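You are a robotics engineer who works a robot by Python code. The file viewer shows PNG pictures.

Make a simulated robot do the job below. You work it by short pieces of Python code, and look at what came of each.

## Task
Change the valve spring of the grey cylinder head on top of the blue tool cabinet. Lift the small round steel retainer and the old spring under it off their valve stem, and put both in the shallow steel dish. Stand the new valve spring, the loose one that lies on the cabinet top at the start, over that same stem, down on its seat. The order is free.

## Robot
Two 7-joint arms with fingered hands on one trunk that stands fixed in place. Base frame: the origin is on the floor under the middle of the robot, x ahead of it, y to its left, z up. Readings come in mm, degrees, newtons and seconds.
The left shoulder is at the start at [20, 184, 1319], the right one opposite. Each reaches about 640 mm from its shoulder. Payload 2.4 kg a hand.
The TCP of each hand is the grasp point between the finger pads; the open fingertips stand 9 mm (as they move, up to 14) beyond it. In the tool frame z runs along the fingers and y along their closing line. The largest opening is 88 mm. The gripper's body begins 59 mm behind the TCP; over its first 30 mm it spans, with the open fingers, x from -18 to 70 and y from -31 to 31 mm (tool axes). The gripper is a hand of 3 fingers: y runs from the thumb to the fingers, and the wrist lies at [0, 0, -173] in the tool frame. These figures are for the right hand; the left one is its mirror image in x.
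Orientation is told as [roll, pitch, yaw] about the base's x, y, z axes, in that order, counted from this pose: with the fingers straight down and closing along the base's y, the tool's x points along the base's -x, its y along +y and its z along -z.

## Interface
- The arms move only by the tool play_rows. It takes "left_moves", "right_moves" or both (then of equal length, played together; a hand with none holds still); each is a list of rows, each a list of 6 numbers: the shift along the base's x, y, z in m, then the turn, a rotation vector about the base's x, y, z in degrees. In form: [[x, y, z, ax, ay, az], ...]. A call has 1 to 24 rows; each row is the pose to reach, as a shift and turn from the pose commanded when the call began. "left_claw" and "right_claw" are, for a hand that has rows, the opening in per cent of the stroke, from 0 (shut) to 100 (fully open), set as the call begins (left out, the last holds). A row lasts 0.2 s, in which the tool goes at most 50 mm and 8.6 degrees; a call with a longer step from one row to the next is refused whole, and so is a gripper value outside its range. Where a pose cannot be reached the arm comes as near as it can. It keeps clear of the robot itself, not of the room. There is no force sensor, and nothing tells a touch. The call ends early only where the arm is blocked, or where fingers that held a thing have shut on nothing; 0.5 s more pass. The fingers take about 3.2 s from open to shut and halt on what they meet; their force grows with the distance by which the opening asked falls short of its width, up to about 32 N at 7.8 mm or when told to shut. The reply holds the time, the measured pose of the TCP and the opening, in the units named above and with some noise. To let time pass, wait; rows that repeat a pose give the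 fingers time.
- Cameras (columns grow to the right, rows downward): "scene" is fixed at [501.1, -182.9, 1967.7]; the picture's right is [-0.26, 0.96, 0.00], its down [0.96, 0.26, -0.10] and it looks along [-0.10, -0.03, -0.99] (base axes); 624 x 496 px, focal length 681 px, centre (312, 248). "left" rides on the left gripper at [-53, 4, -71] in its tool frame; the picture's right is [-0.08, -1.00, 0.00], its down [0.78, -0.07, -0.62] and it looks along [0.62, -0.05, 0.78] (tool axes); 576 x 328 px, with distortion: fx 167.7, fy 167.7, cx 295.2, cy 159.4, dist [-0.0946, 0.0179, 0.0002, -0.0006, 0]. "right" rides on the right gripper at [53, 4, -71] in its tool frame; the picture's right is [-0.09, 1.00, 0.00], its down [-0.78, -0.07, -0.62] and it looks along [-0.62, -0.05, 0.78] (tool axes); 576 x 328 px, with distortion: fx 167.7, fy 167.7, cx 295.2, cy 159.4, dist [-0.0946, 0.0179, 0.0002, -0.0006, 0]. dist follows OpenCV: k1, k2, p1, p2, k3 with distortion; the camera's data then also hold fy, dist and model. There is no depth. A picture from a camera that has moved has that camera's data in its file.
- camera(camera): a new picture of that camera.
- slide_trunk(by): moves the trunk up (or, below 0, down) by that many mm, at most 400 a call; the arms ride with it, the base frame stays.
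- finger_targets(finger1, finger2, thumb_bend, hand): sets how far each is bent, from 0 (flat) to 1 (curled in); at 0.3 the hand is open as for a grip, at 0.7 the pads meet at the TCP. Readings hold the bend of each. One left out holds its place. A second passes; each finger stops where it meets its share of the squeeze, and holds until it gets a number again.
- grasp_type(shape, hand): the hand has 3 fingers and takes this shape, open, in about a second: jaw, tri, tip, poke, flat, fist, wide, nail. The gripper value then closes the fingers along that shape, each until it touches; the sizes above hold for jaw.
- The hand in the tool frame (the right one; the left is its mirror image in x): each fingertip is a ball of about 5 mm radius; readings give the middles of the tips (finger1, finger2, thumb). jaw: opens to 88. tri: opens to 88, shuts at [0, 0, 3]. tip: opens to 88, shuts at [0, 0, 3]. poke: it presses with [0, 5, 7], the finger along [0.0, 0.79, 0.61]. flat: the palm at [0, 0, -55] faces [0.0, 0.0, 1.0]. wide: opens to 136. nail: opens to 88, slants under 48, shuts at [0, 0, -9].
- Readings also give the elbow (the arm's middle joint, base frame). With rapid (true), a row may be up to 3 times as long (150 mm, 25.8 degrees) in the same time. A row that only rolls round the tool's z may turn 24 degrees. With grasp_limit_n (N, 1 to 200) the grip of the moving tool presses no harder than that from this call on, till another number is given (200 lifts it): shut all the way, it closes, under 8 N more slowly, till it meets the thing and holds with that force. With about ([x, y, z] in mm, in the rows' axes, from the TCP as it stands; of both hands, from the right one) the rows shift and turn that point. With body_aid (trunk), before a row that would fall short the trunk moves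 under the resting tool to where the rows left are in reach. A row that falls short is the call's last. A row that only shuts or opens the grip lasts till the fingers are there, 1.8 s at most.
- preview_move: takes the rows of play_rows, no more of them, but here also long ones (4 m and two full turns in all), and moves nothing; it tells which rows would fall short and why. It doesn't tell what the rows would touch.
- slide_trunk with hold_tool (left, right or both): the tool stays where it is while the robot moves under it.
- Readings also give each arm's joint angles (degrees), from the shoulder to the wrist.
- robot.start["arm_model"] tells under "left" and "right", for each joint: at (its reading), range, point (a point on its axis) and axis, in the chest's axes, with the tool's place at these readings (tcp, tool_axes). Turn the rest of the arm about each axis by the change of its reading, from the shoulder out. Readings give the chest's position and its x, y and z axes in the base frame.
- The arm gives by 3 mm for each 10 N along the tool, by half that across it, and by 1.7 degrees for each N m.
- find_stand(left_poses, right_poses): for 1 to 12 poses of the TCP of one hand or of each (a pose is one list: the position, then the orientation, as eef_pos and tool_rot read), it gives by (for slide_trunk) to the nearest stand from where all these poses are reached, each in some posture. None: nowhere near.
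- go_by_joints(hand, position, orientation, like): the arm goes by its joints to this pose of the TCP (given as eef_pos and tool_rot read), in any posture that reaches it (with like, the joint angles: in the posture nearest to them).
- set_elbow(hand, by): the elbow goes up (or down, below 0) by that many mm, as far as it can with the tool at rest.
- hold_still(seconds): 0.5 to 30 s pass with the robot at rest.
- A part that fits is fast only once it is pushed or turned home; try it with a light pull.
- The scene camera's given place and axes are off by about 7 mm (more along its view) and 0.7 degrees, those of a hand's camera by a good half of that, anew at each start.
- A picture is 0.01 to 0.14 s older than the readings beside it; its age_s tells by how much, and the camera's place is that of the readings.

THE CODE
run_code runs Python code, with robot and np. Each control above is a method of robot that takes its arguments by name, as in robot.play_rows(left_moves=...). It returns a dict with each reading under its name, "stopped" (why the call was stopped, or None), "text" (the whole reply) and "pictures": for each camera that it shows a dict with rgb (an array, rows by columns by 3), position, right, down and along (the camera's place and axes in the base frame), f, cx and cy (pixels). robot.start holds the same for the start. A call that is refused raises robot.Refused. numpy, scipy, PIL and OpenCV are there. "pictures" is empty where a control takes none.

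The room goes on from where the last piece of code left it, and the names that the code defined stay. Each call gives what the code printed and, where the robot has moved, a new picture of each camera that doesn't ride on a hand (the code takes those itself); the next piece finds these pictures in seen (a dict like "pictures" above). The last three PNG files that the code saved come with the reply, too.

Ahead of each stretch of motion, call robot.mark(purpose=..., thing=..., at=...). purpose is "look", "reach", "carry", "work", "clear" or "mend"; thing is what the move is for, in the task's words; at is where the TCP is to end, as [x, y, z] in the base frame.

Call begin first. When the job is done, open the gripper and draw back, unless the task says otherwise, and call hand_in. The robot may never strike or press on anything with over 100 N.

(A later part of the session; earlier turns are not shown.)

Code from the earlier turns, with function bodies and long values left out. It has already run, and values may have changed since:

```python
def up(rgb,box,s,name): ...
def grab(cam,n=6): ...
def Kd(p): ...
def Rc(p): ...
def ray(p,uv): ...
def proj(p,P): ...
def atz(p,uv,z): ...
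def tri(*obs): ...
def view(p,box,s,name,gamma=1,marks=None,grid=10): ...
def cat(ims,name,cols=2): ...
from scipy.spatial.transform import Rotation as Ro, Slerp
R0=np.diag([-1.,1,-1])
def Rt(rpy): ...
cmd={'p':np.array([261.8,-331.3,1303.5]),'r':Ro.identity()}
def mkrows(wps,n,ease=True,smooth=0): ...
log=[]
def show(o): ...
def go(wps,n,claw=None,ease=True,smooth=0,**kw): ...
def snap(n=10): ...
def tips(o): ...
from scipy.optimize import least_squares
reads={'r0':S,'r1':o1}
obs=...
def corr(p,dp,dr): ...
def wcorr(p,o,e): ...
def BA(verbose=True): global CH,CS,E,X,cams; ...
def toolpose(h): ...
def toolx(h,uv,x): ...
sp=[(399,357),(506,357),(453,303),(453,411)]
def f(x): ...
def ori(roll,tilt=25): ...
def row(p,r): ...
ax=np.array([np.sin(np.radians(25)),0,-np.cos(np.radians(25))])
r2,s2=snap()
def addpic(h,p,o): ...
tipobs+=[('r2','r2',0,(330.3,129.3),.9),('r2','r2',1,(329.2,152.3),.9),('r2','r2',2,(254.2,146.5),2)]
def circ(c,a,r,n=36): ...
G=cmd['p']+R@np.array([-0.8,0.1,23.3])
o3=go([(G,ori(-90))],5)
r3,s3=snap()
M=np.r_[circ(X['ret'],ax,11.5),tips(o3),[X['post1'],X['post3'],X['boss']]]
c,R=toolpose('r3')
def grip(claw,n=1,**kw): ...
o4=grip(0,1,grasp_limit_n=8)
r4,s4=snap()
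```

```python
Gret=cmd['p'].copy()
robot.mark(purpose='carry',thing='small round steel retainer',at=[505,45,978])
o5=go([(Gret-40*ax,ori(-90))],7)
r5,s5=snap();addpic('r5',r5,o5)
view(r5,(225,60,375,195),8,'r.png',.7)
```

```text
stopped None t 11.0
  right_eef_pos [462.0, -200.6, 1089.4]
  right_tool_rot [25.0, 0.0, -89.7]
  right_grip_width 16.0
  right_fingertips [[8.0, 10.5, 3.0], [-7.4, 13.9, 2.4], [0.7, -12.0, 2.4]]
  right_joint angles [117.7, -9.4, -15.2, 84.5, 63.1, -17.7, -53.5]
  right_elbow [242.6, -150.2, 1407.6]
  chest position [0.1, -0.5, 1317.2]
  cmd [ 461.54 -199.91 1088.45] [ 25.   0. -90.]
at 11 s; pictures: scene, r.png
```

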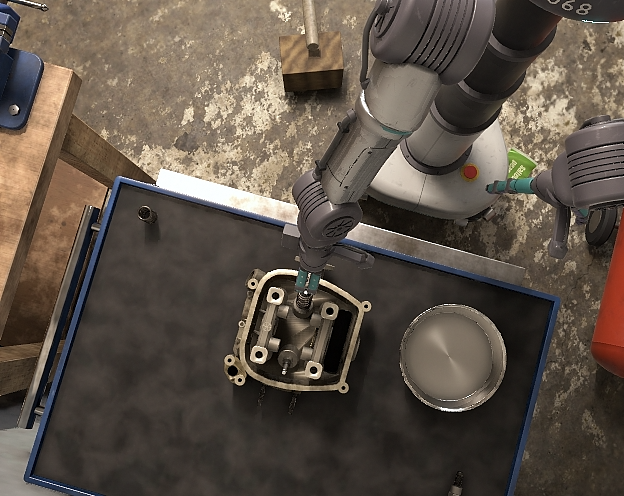

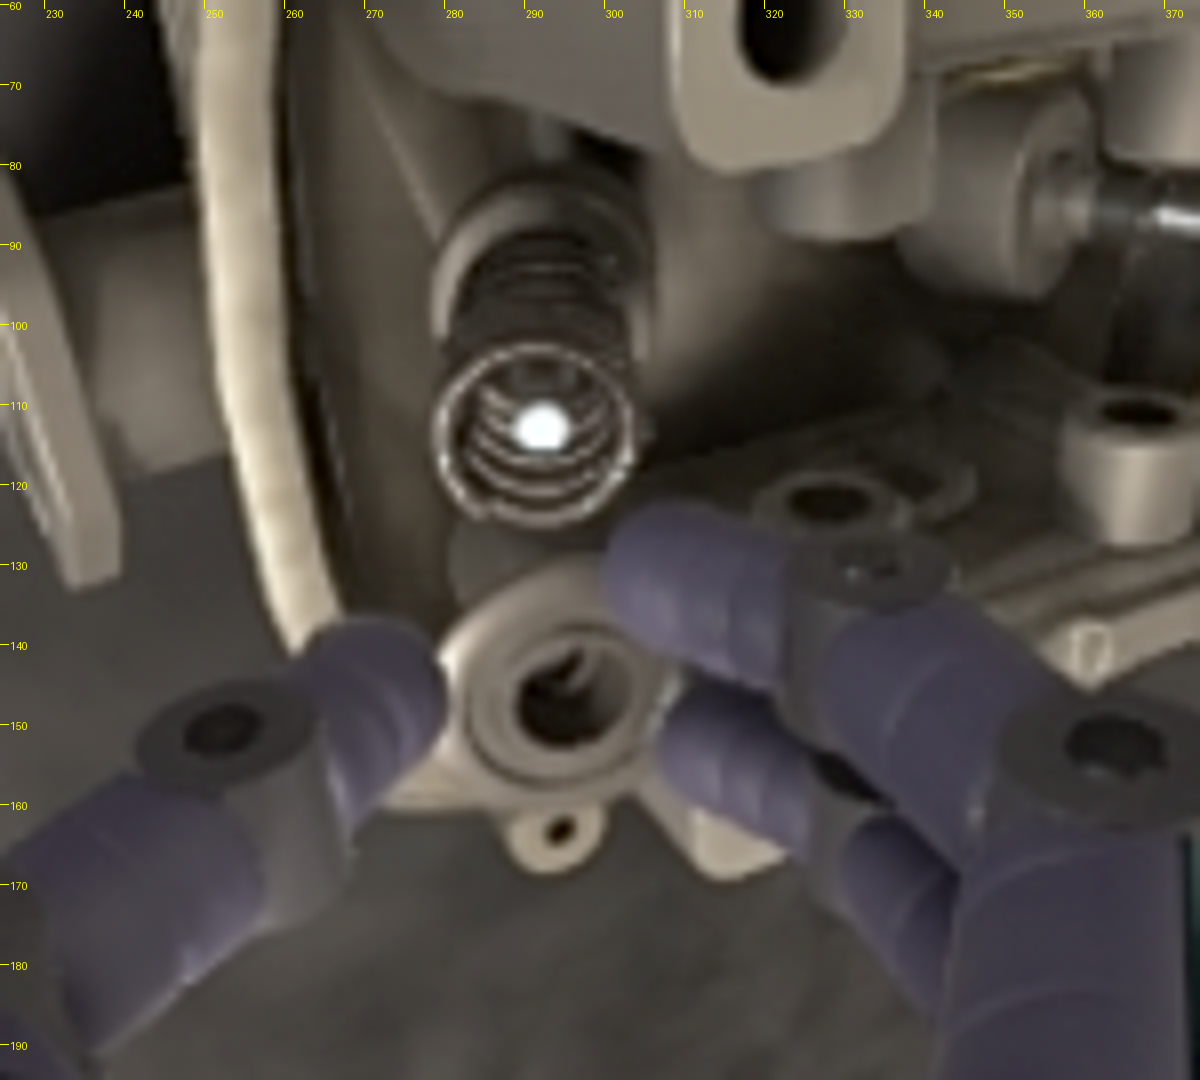

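```python
r5b=grab('right',10)
cat([view(r5,(255,115,335,180),9,None,.6),view(r5b,(255,115,335,180),9,None,.6)],'r.png')
def dori(yaw,tilt): return Ro.from_euler('z',yaw,degrees=True)*ori(-90,tilt)
for tl in [30,35,40]:
  for P in [[500,45,1130],[520,0,1130]]:
    o=robot.preview_move(right_moves=[row([435,-130,1100],dori(8,28)),row(P,dori(24,tl))],left_moves=[[-.01,.08,0,0,0,0],[-.02,.18,0,0,0,0]])
    print(tl,P,o['text'])
```

```text
30 [500, 45, 1130] every row is in reach
left fingertips at the last pose, as now bent (base frame): [[313.0, 246.0, 1242.0], [297.0, 246.0, 1242.0], [305.0, 147.0, 1242.0]]
right fingertips at the last pose, as now bent (base frame): [[507.0, 57.0, 1133.0], [516.0, 43.0, 1135.0], [492.0, 41.0, 1123.0]]
30 [520, 0, 1130] every row is in reach
left fingertips at the last pose, as now bent (base frame): [[313.0, 246.0, 1242.0], [297.0, 246.0, 1242.0], [305.0, 147.0, 1242.0]]
right fingertips at the last pose, as now bent (base frame): [[527.0, 12.0, 1133.0], [536.0, -2.0, 1135.0], [512.0, -4.0, 1123.0]]
35 [500, 45, 1130] every row is in reach
left fingertips at the last pose, as now bent (base frame): [[313.0, 246.0, 1242.0], [297.0, 246.0, 1242.0], [305.0, 147.0, 1242.0]]
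right fingertips at the last pose, as now bent (base frame): [[507.0, 57.0, 1134.0], [515.0, 43.0, 1136.0], [492.0, 42.0, 1122.0]]
35 [520, 0, 1130] every row is in reach
left fingertips at the last pose, as now bent (base frame): [[313.0, 246.0, 1242.0], [297.0, 246.0, 1242.0], [305.0, 147.0, 1242.0]]
right fingertips at the last pose, as now bent (base frame): [[527.0, 12.0, 1134.0], [535.0, -2.0, 1136.0], [512.0, -3.0, 1122.0]]
40 [500, 45, 1130] every row is in reach
left fingertips at the last pose, as now bent (base frame): [[313.0, 246.0, 1242.0], [297.0, 246.0, 1242.0], [305.0, 147.0, 1242.0]]
right fingertips at the last pose, as now bent (base frame): [[506.0, 57.0, 1135.0], [515.0, 43.0, 1137.0], [493.0, 42.0, 1121.0]]
40 [520, 0, 1130] every row is in reach
left fingertips at the last pose, as now bent (base frame): [[313.0, 246.0, 1242.0], [297.0, 246.0, 1242.0], [305.0, 147.0, 1242.0]]
right fingertips at the last pose, as now bent (base frame): [[526.0, 12.0, 1135.0], [535.0, -2.0, 1137.0], [513.0, -3.0, 1121.0]]
at 11 s; pictures: scene, r.png
```

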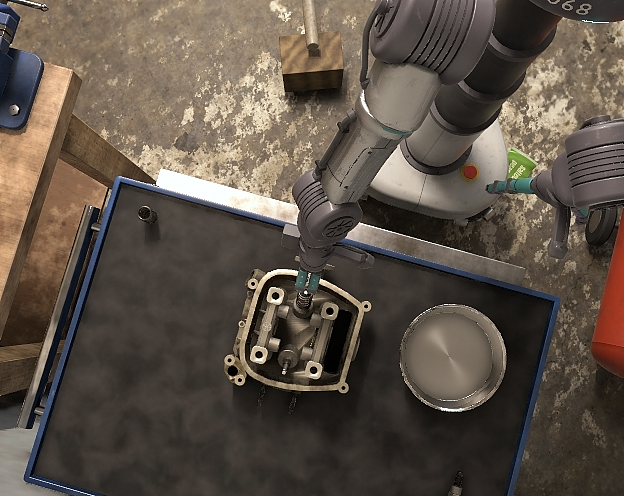

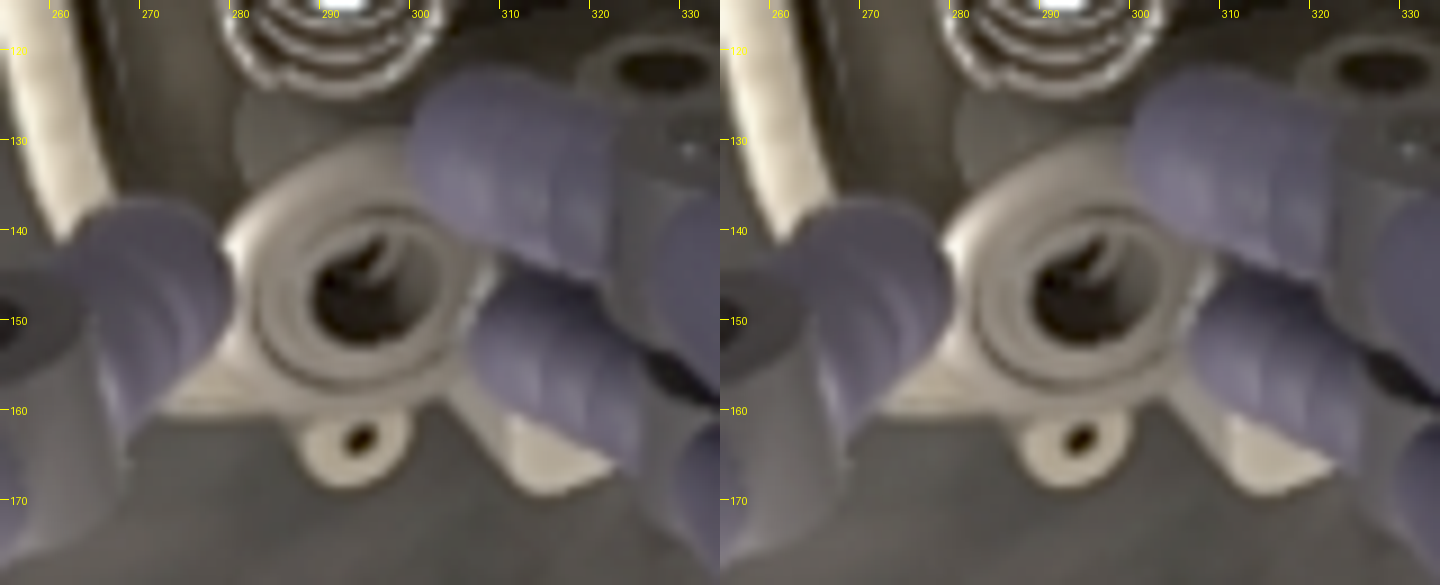

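```python
robot.mark(purpose='carry',thing='small round steel retainer',at=[503,38,981])
n=10
t=np.arange(1,n+1)/n;t=np.minimum(1,t*1.25);t=.35*t+.65*(3*t*t-2*t**3)
o6=go([([440,-150,1100],dori(5,26)),([448,-60,1106],dori(14,28)),([503,38,1110],dori(24,30))],n,smooth=.15,left_moves=[[-.02*a,.18*a,0,0,0,0] for a in t])
r6=grab('right',2);addpic('r6',r6,o6)
if not o6['stopped'] and o6['right_grip_width']>8:
    o7=robot.slide_trunk(by=-112);cmd['p']=cmd['p']+[0,0,-112];show(o7)
    r7,s7=snap();addpic('r7',r7,o7)
    view(r7,(0,0,576,328),2.4,'r.png',.7,grid=20)
view(r6,(0,0,576,328),2.4,'a.png',.7,grid=20)
```

```text
stopped None t 13.4
  right_eef_pos [503.6, 38.6, 1111.4]
  right_tool_rot [30.0, 0.1, -66.1]
  right_grip_width 15.1
  right_fingertips [[7.7, 9.9, 2.9], [-7.8, 13.2, 3.2], [0.4, -13.1, 2.5]]
  right_joint angles [103.1, -23.4, 8.0, 40.5, -4.8, -31.6, 3.4]
  right_elbow [237.2, -88.9, 1344.0]
  chest position [0.1, 0.6, 1318.9]
  cmd [ 503.   38. 1110.] [ 30.   0. -66.]
stopped None t 15.3
  right_eef_pos [503.6, 38.6, 999.3]
  right_tool_rot [30.0, 0.2, -66.1]
  right_grip_width 15.1
  right_fingertips [[7.7, 9.9, 2.9], [-7.8, 13.2, 3.2], [0.4, -13.1, 2.5]]
  right_joint angles [103.2, -23.4, 8.2, 40.6, -4.9, -31.6, 3.4]
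  right_elbow [236.8, -82.6, 1232.4]
  chest position [-0.7, 0.6, 1207.1]
at 15 s; pictures: scene, r.png, a.png
```

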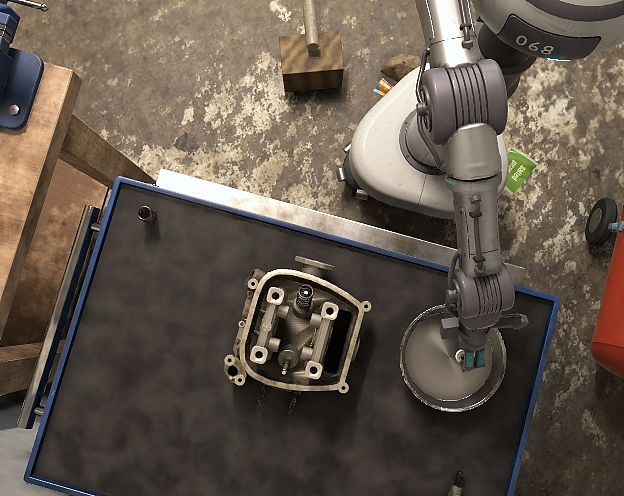

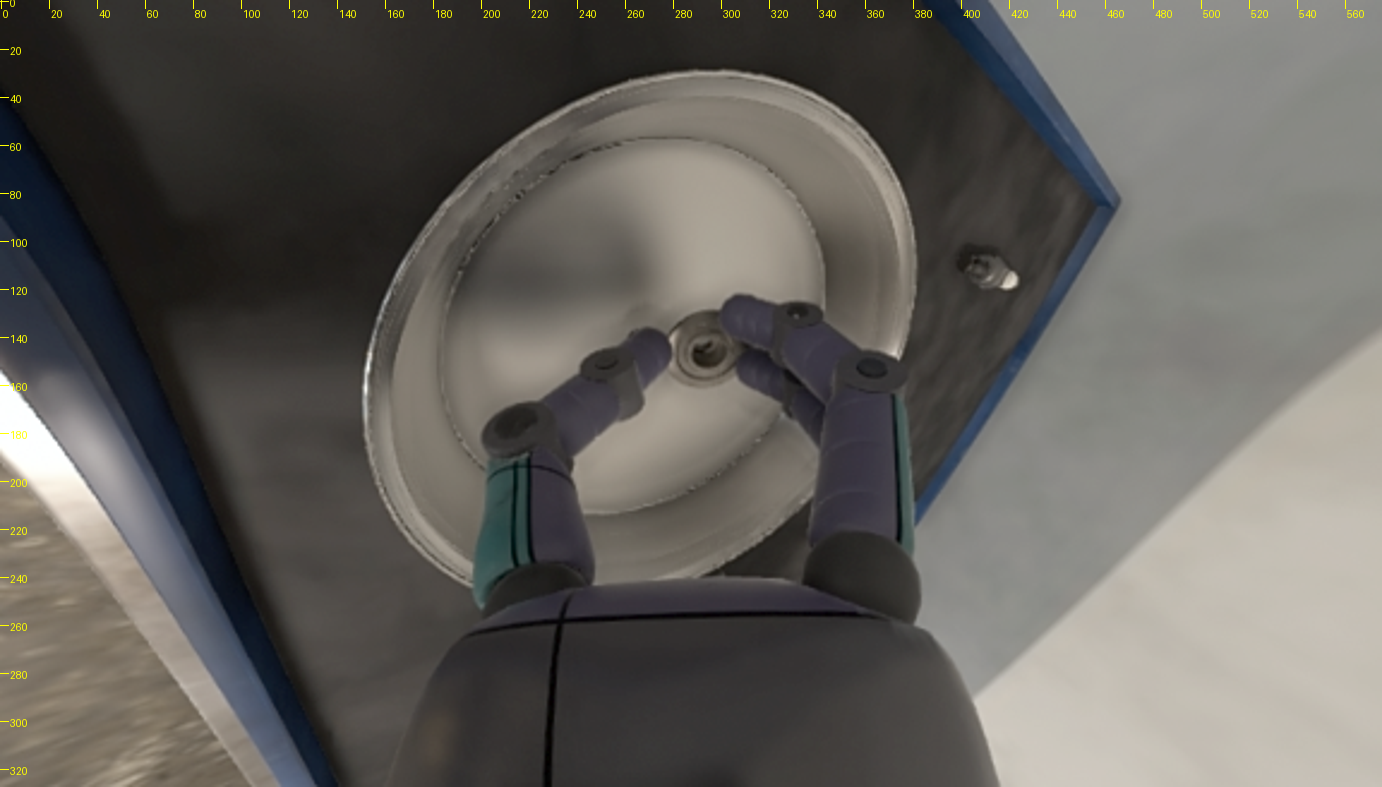

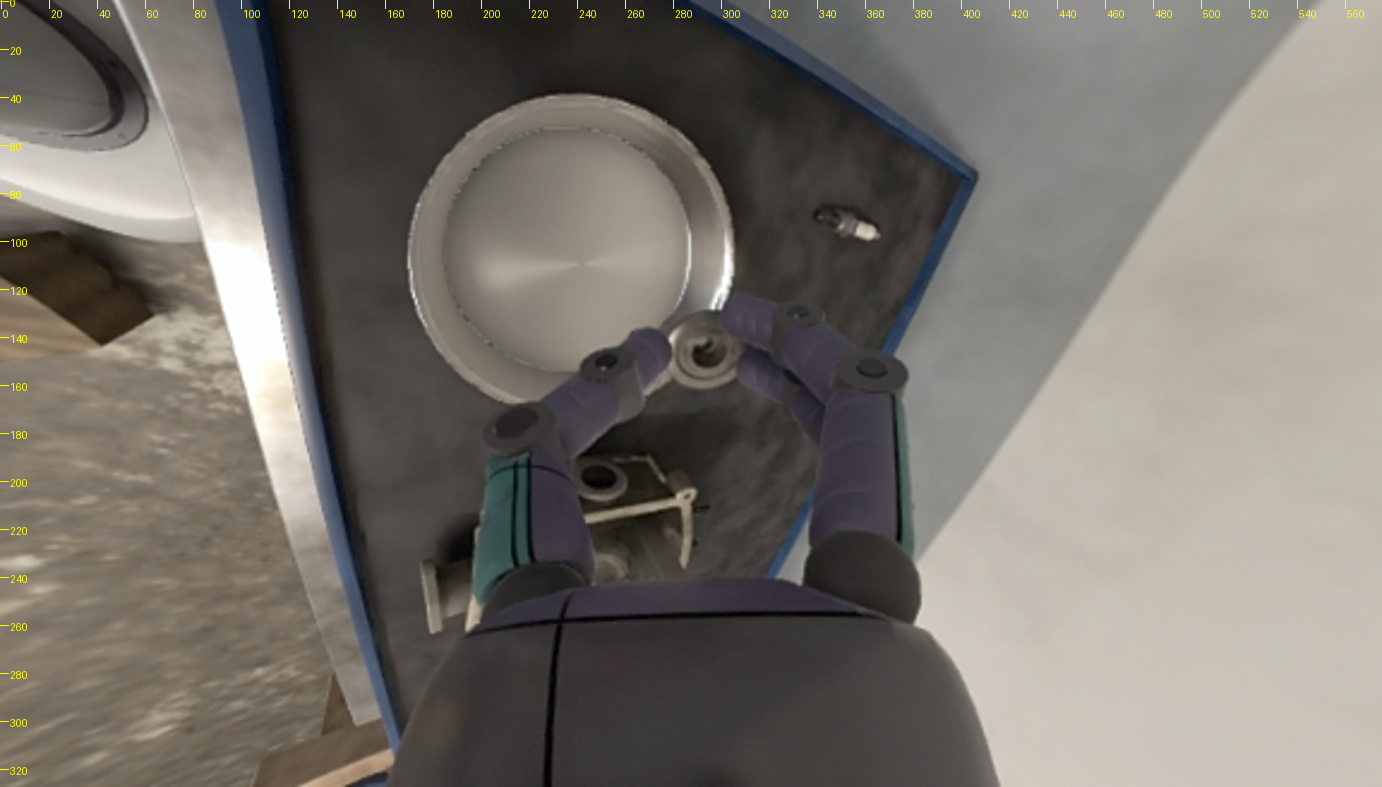

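```python
def cv(L,s=2.4): return [(u/s-.5,v/s-.5) for u,v in L]
fl={'r7':cv([(670,138),(825,275),(441,370),(600,514),(690,488),(580,154),(468,260),(780,181)]),
'r6':cv([(565,127),(690,250),(443,255),(545,371),(660,172)]),
's':[(405,356),(492,356),(448,312.5),(448,400)]}
rm={'r7':cv([(715,70),(916,260),(363,400),(470,583),(750,555),(500,150)]),'r6':cv([(570,94),(734,255),(408,262),(500,398)]),'s':sp}
for D in [fl,rm]:
    f=lambda x:[np.linalg.norm(atz(cams[c],uv,x[2])[:2]-x[:2])-x[3] for c,L in D.items() for uv in L]
    so=least_squares(f,[510,25,970,66]);print(so.x,so.fun)
print(tri((cams['r6'],cv([(582,264)])[0]),(cams['s'],(448.5,356.5))))
print(robot.preview_move(right_moves=[row([503,38,980],dori(24,30))])['text'])
view(s7,(285,275,325,322),20,'a.png',.7,grid=5)
```

```text
[515.06  22.03 975.07  62.57] [-0.79 -0.73  0.22  1.04 -1.2   0.16 -0.04 -1.26  0.51  1.43 -0.65  0.79  0.29 -0.7   1.07 -0.2   0.07]
[ 515.03   21.98 1005.65   73.8 ] [-0.47 -3.27  0.28 -1.63  2.42  0.16  0.94  0.81 -0.46 -2.72  0.55  1.45  2.05 -0.11]
(array([515.7 ,  22.99, 975.83]), [0.1, 0.1])
every row is in reach
right fingertips at the last pose, as now bent (base frame): [[509.0, 50.0, 983.0], [518.0, 37.0, 985.0], [494.0, 35.0, 973.0]]
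at 15 s; pictures: scene, a.png
```

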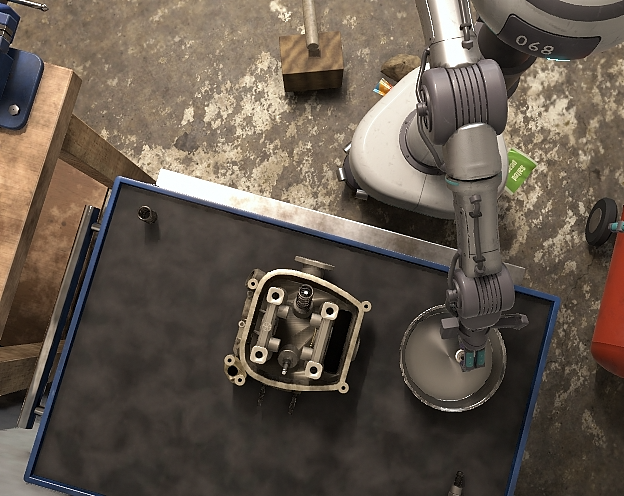

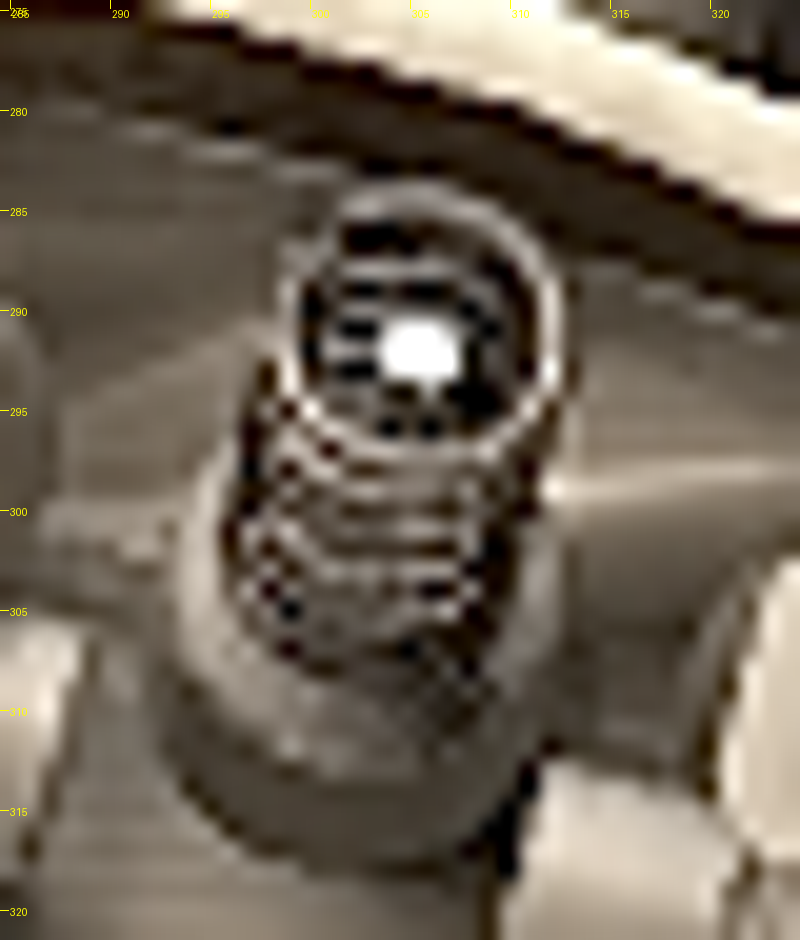

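```python
robot.mark(purpose='carry',thing='small round steel retainer',at=[503,38,993])
o=go([([503,38,992.5],dori(24,30))],2)
robot.mark(purpose='clear',thing='small round steel retainer',at=[503,38,993])
o8=grip(34,1)
r8,s8=snap(4);addpic('r8',r8,o8)
view(r8,(140,20,400,250),4,'r.png',.8,grid=20)
print(tri((cams['r5'],(291.3,113.7)),(cams['s'],(305.4,290.6))),tri((cams['r5'],(292,112.8)),(cams['s'],(305.4,292.0))))
```

```text
stopped None t 16.1
  right_eef_pos [504.7, 39.1, 993.3]
  right_tool_rot [30.0, 0.2, -66.1]
  right_grip_width 15.1
  right_fingertips [[7.7, 9.9, 2.9], [-7.8, 13.2, 3.2], [0.4, -13.1, 2.5]]
  right_joint angles [101.8, -23.5, 7.7, 39.6, -5.1, -31.3, 3.5]
  right_elbow [239.7, -83.4, 1224.9]
  chest position [-0.7, 0.7, 1207.0]
  cmd [503.   38.  992.5] [ 30.   0. -66.]
stopped None t 17.5
  right_eef_pos [504.7, 39.1, 993.5]
  right_tool_rot [30.0, 0.2, -66.1]
  right_grip_width 29.5
  right_fingertips [[8.0, 20.1, 2.6], [-8.4, 19.6, 2.7], [-0.6, -20.0, 1.7]]
  right_joint angles [101.8, -23.5, 7.7, 39.6, -5.1, -31.3, 3.5]
  right_elbow [239.7, -83.4, 1224.9]
  chest position [-0.8, 0.7, 1207.0]
(array([ 481.54, -199.42, 1048.92]), [0.9, 0.9]) (array([ 483.05, -199.2 , 1047.5 ]), [0.5, 0.5])
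at 18 s; pictures: scene, r.png
```

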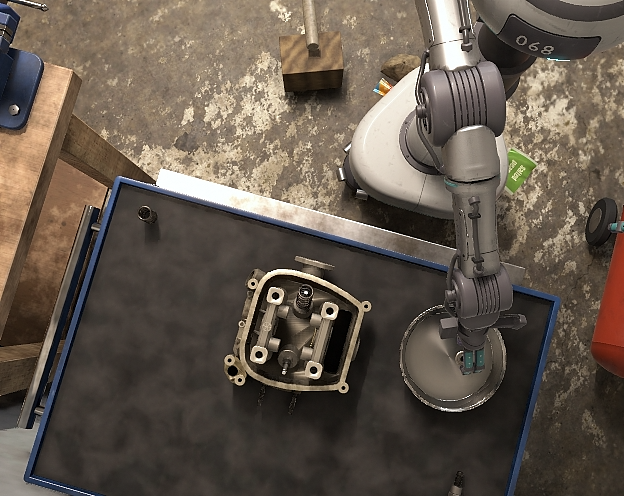

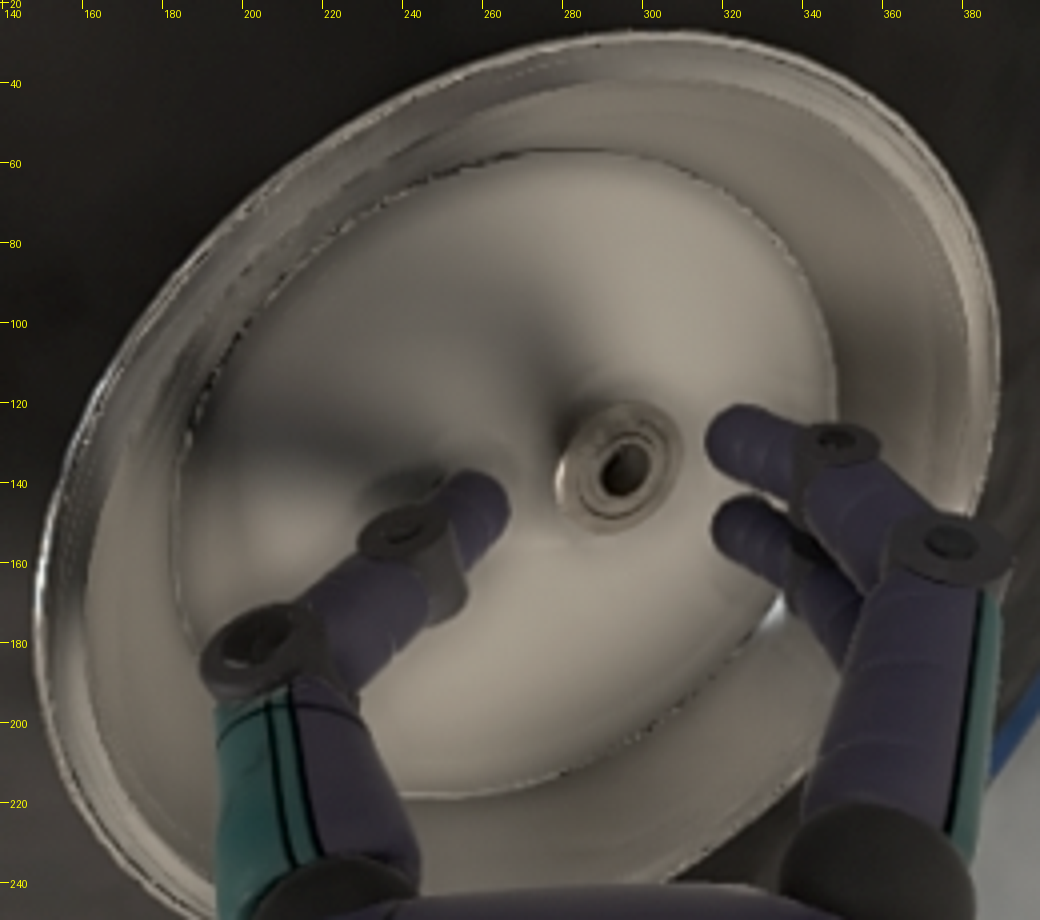

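```python
def tz(r): return r.apply([0,0,-1.])
top=np.array([481.3,-199.4,1047.5]); Oh=ori(-90,39)
Gs=top+10*ax-3*tz(Oh)+np.array([-.7,0,-.6])
robot.mark(purpose='reach',thing='old valve spring',at=Gs.tolist())
wps=[([492,28,1055],dori(23,31)),([458,-90,1100],dori(10,35)),(Gs-58*ax+[0,8,0],Oh),(Gs-30*ax,Oh)]
rows,_,_=mkrows(wps,15,smooth=.08)
pv=robot.preview_move(right_moves=rows+[row(Gs,Oh)]);print(pv['text'])
if 'every row' in pv['text']:
    o9=go(wps,15,smooth=.08)
    r9,s9=snap();addpic('r9',r9,o9)
    M=np.r_[circ(top,ax,9.3),[X['stem'],X['post1'],X['post3'],X['boss']]]
    view(r9,(215,50,375,195),7,'r.png',.7,marks=proj(cams['r9'],M))
```

```text
every row is in reach
right fingertips at the last pose, as now bent (base frame): [[501.0, -191.0, 1051.0], [501.0, -207.0, 1051.0], [469.0, -199.0, 1027.0]]
stopped None t 21.1
  right_eef_pos [467.6, -198.6, 1066.8]
  right_tool_rot [38.8, 0.1, -90.1]
  right_grip_width 30.3
  right_fingertips [[8.0, 20.1, 2.6], [-8.4, 19.6, 2.7], [0.3, -21.4, 2.0]]
  right_joint angles [136.3, 3.0, -0.6, 98.4, -16.6, 0.9, 13.6]
  right_elbow [204.9, -196.8, 1362.5]
  chest position [0.4, 0.3, 1206.1]
  cmd [ 470.26 -199.4  1067.36] [ 39.  -0. -90.]
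at 21 s; pictures: scene, r.png
```

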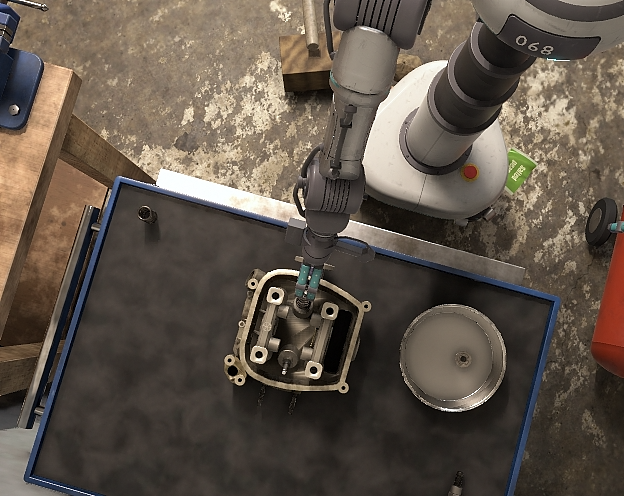

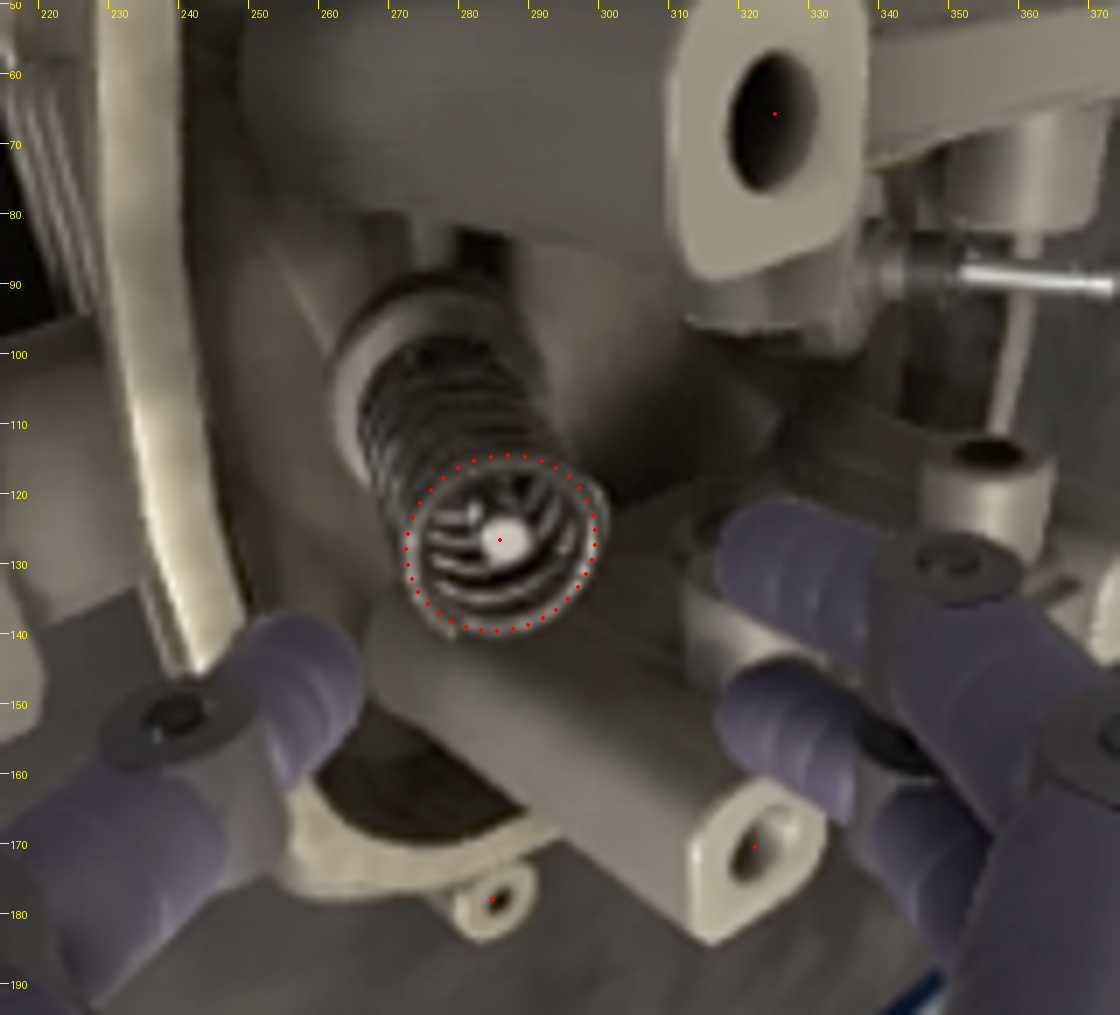

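```python
o10=go([(Gs+[1.8,-.6,.6],Oh)],5)
print('want',top+10*ax-3*tz(Oh))
r10=grab('right',6);addpic('r10',r10,o10)
M=np.r_[circ(top,ax,9.3),[X['stem'],X['post1'],X['post3'],X['boss']]]
view(r10,(215,50,375,205),7,'r.png',.7,marks=proj(cams['r10'],M))
c,R=toolpose('r10');print(R.T@(top+10*ax-c))
```

```text
stopped None t 22.5
  right_eef_pos [484.8, -200.3, 1040.3]
  right_tool_rot [38.8, 0.1, -90.1]
  right_grip_width 30.3
  right_fingertips [[8.0, 20.1, 2.6], [-8.4, 19.6, 2.7], [0.3, -21.4, 2.0]]
  right_joint angles [129.0, 2.8, -0.5, 91.9, -16.3, 1.8, 13.6]
  right_elbow [221.6, -193.9, 1334.8]
  chest position [0.4, 0.2, 1206.1]
  cmd [ 484.74 -200.   1040.77] [ 39.  -0. -90.]
want [ 483.64 -199.4  1040.77]
[ 0.9  -0.6   1.91]
at 22 s; pictures: scene, r.png
```

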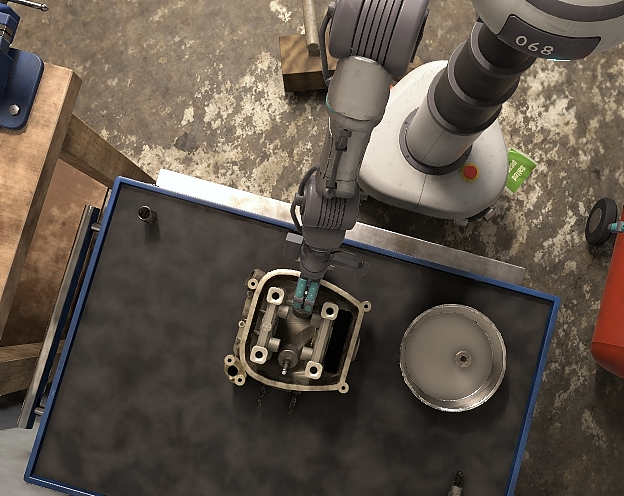

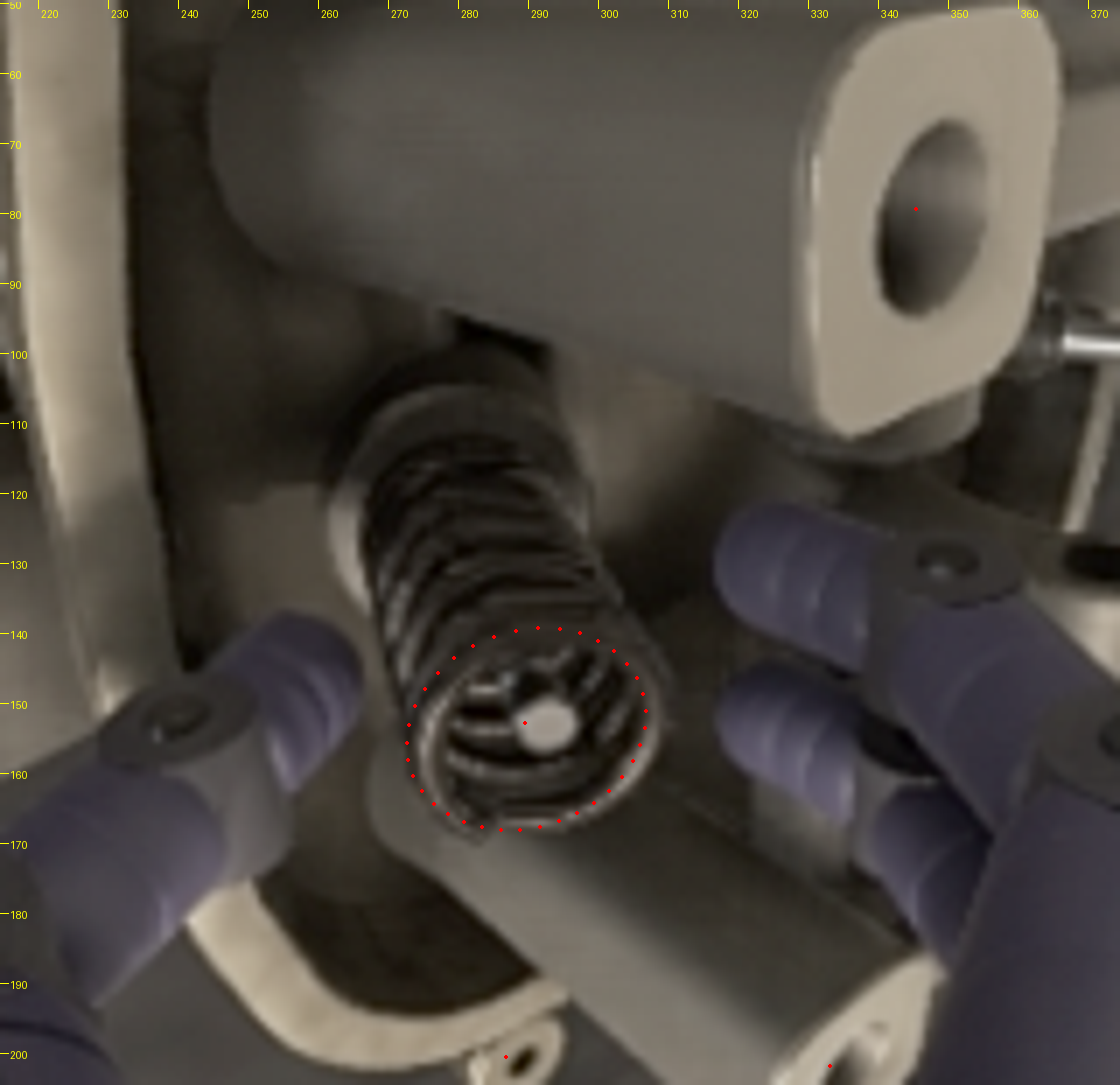

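```python
o11=grip(0,1,grasp_limit_n=8)
r11=grab('right',6);addpic('r11',r11,o11)
Gold=cmd['p'].copy()
ims=[view(r11,(235,75,345,185),7,None,.65)]
if o11['right_grip_width']>11:
    robot.mark(purpose='carry',thing='old valve spring',at=[512,-2,1006])
    o12=go([(Gold-56*ax,Oh)],8)
    r12,s12=snap();addpic('r12',r12,o12)
    ims.append(view(r12,(235,75,345,185),7,None,.65))
    view(s12,(270,250,340,325),12,'a.png',.7,grid=5)
cat(ims,'r.png')
```

```text
stopped None t 24.4
  right_eef_pos [485.2, -199.9, 1040.0]
  right_tool_rot [38.7, 0.1, -90.1]
  right_grip_width 17.1
  right_fingertips [[7.5, 8.7, 2.7], [-7.9, 12.9, 3.5], [0.8, -15.9, 2.7]]
  right_joint angles [128.9, 2.8, -0.5, 91.8, -16.3, 1.7, 13.6]
  right_elbow [221.6, -193.9, 1334.8]
  chest position [0.4, 0.3, 1206.1]
stopped None t 26.3
  right_eef_pos [461.1, -199.2, 1091.8]
  right_tool_rot [38.8, 0.1, -90.1]
  right_grip_width 17.1
  right_fingertips [[7.5, 8.7, 2.7], [-7.9, 12.9, 3.5], [0.8, -15.9, 2.7]]
  right_joint angles [141.6, 3.6, -0.2, 100.8, -16.4, -2.1, 13.0]
  right_elbow [188.9, -200.9, 1377.9]
  chest position [0.4, 0.2, 1206.1]
  cmd [ 461.07 -200.   1091.52] [ 39.  -0. -90.]
at 26 s; pictures: scene, a.png, r.png
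```

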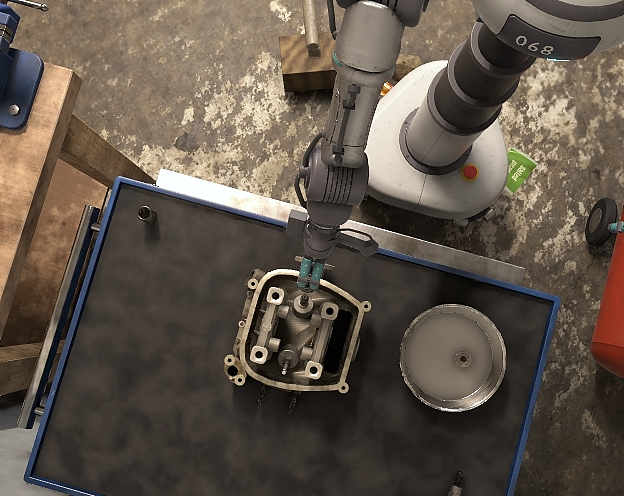

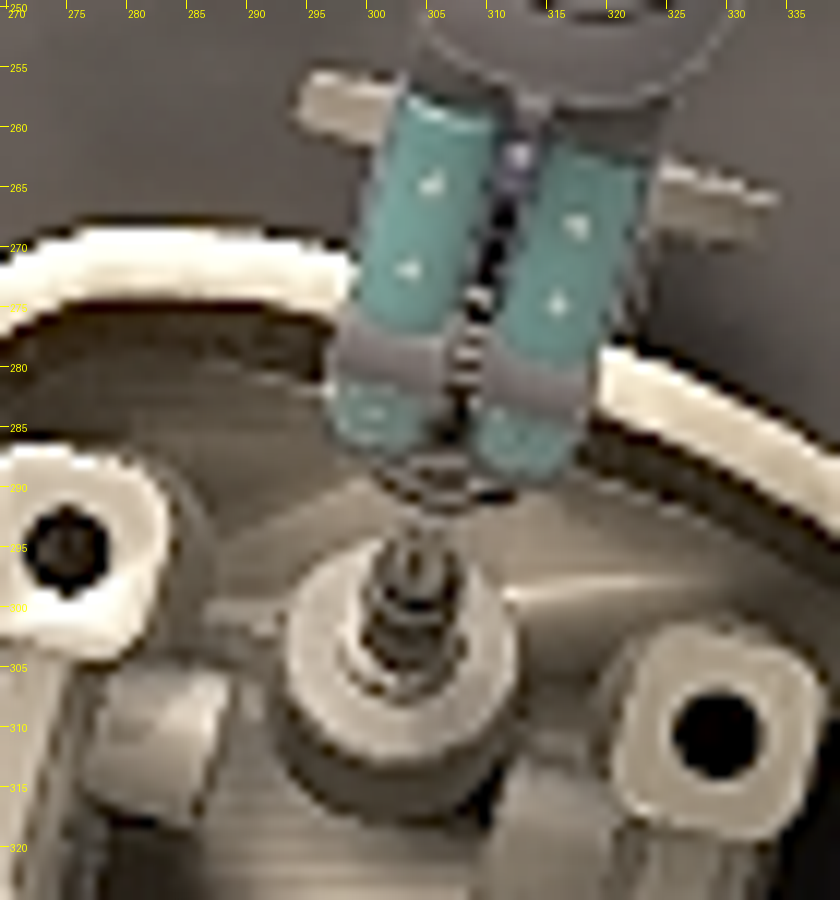

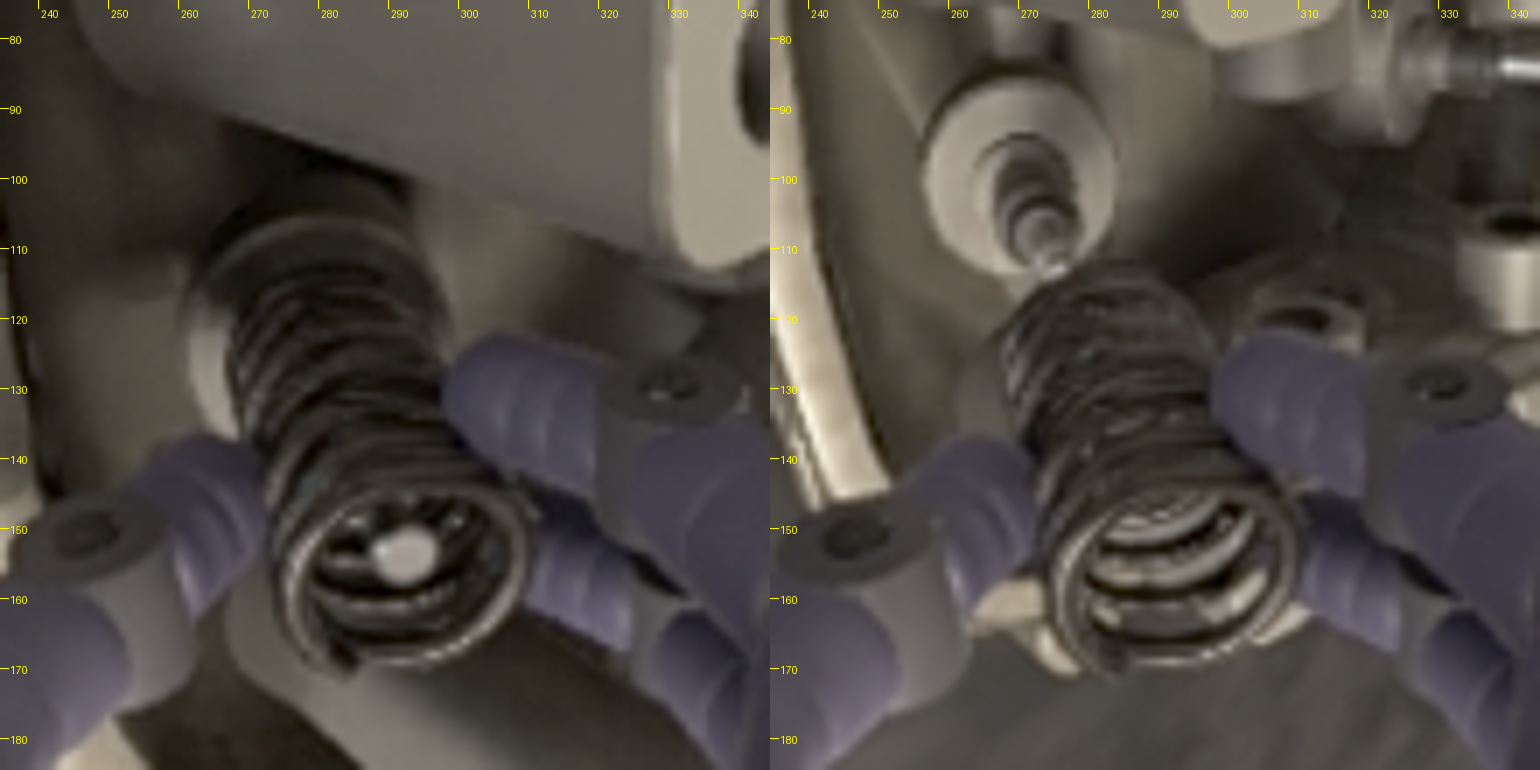

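```python
for k in ['r4','r6','r7','r8','r11']: 
    pass
keep=['r0','r1','r2','r3','r5','r9','r10','r12']
allreads=dict(reads);reads={k:reads[k] for k in keep}
obs['seat']={'s':(302.9,304.0),'r1':(297.9,90.6,.8),'r12':(270.2,99.6),'r9':(276.8,105.8,.8),'r3':(292.2,113.5,.8)}
obs['stem'].update({'s':(305.4,292.0),'r5':(292,112.8),'r9':(286.8,126.6),'r10':(292.7,152.8),'r3':(291,140,.6)})
obs['ret']['r3']=(290.7,143)
obs['boss'].update({'r3':(294.4,188.8),'r5':(294.4,163.1),'r9':(285.9,178.1),'r10':(289,201)})
obs['post3'].update({'r3':(337,76),'r9':(324.9,66.7),'r10':(347.7,80.7)})
obs['post1'].update({'r3':(329.7,193.5),'r9':(323.6,170.2)})
BA()
d=X['stem']-X['seat'];print(d,np.linalg.norm(d),np.degrees(np.arctan2(np.hypot(*d[:2]),d[2])))
c,R=toolpose('r10');footT=R.T@(X['seat']-c);print(footT,c)
M=np.r_[circ(X['seat'],ax,13.3),[X['stem']],circ(X['seat']-1*ax,ax,6.5,18),circ(X['seat']-15*ax,ax,4.7,18)]
cat([view(r12,(250,80,295,125),18,None,.8,marks=proj(cams['r12'],M),grid=5),view(s12,(280,277,325,322),18,None,.8,marks=proj(cams['s'],M),grid=5)],'r.png')
```

```text
res seat r9 [0.57 0.81]
  res stem2 r2 [-0.06 -0.88]
  tip r1 r1 0 [ 1.23 -0.51]
  tip r1 r1 1 [0.82 0.06]
  tip r1 r1 2 [0.34 1.11]
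  tip r0 r0 1 [-1.01 -0.27]
  tip r0 r0 2 [1.72 0.4 ]
  tip r1 s 2 [ 0.48 -1.04]
  tip r0 s 1 [-0.89  0.28]
  tip r2 r2 0 [-0.84 -1.41]
  tip r2 r2 1 [-1.6  -0.91]
  tip r2 r2 2 [-2.62  1.58]
cost 35.649854333041205 CS [ 0.42  0.47 -0.19  0.83  0.21  0.23] CH [ 3.51  4.58 -7.07  0.24 -0.03  0.2 ] [0.37 0.33 0.55 0.13 0.14 0.18]
ret [ 481.16 -199.78 1049.25] [0.42 0.39 0.66]
stem [ 482.99 -199.77 1046.16] [0.42 0.38 0.63]
seat [ 499.57 -199.57 1009.51] [0.6  0.5  1.17]
post1 [ 498.53 -237.01 1066.77] [0.43 0.46 0.54]
post2 [ 578.37 -237.11 1066.87] [0.66 0.57 0.65]
stem2 [ 593.77 -199.71 1046.45] [0.76 0.58 0.88]
seat2 [ 577.56 -199.62 1012.29] [0.76 0.57 1.04]
boss [ 490.61 -274.81 1019.2 ] [0.43 0.56 0.69]
boss2 [ 478.5  -114.84 1018.98] [0.69 0.55 0.77]
h1 [ 600.42 -276.79 1020.73] [0.85 0.75 1.99]
h2 [ 622.75 -255.65 1019.52] [0.88 0.76 2.02]
newtop [ 434.32 -454.56 1000.03] [0.91 1.41 1.96]
newbot [ 435.52 -454.53  962.5 ] [1.26 2.31 3.36]
post3 [ 499.1  -162.84 1066.03] [0.57 0.35 0.62]
r0 [ 0.02  0.17  0.03  0.02 -0.04 -0.01]
r1 [ 0.52 -0.29  0.39  0.02 -0.03 -0.04]
r2 [ 0.5  -0.17  0.23 -0.08 -0.04  0.21]
r3 [-0.03 -0.19 -0.48  0.08 -0.01 -0.02]
r5 [-0.57 -0.15 -0.11 -0.    0.05 -0.03]
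r9 [ 0.15  0.19  0.4   0.01 -0.02 -0.04]
r10 [-0.54  0.3  -0.39  0.01  0.   -0.01]
r12 [-0.1   0.13 -0.1   0.02  0.02  0.01]
[-16.57  -0.2   36.65] 40.226851630684095 24.33427216125155
[ 0.39 -7.12 33.28] [ 484.26 -200.   1039.91]
at 26 s; pictures: r.png
```

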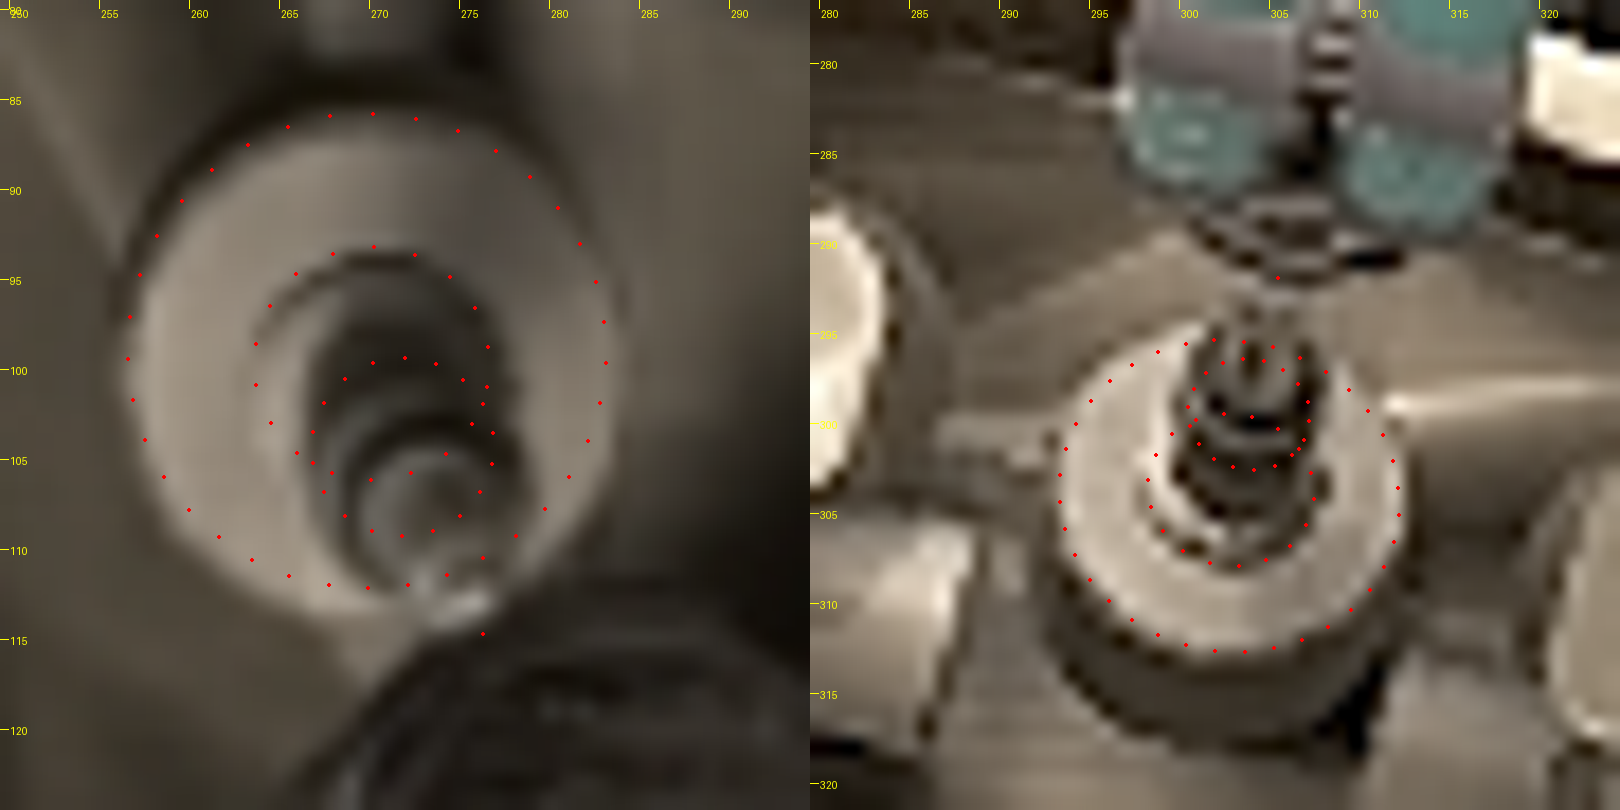

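```python
Od=dori(21,17)
footT_old=footT.copy()
Pd=np.array([497,-3,977.0])-(Od.as_matrix()@R0)@footT
print(Pd)
robot.mark(purpose='carry',thing='old valve spring',at=Pd.tolist())
wps=[([446,-160,1108],dori(4,36)),([462,-50,1098],dori(16,25)),(Pd+[-3,-2,55],dori(21,18)),(Pd+[0,0,12],Od)]
rows,_,_=mkrows(wps,14,smooth=.1)
pv=robot.preview_move(right_moves=rows+[row(Pd,Od)]);print(pv['text'])
if 'every row' in pv['text']:
    o13=go(wps,14,smooth=.1)
    r13,s13=snap(6);addpic('r13',r13,o13)
    view(r13,(140,20,400,250),4.5,'r.png',.8,marks=proj(cams['r13'],circ(np.array([515.5,22,976]),[0,0,1],62.5)),grid=20)
```

```text
[ 494.42   -4.41 1010.91]
every row is in reach
right fingertips at the last pose, as now bent (base frame): [[501.0, 7.0, 1012.0], [509.0, -7.0, 1012.0], [481.0, -9.0, 1005.0]]
stopped None t 29.6
  right_eef_pos [494.0, -2.7, 1023.4]
  right_tool_rot [17.3, 0.1, -69.2]
  right_grip_width 16.4
  right_fingertips [[7.5, 8.7, 2.7], [-7.9, 12.9, 3.5], [0.1, -16.0, 3.4]]
  right_joint angles [103.5, -16.9, 17.0, 32.1, -14.7, -54.2, 4.4]
  right_elbow [243.0, -106.5, 1235.9]
  chest position [0.5, 0.4, 1206.1]
  cmd [ 494.42   -4.41 1022.91] [ 17.   0. -69.]
at 30 s; pictures: scene, r.png
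```

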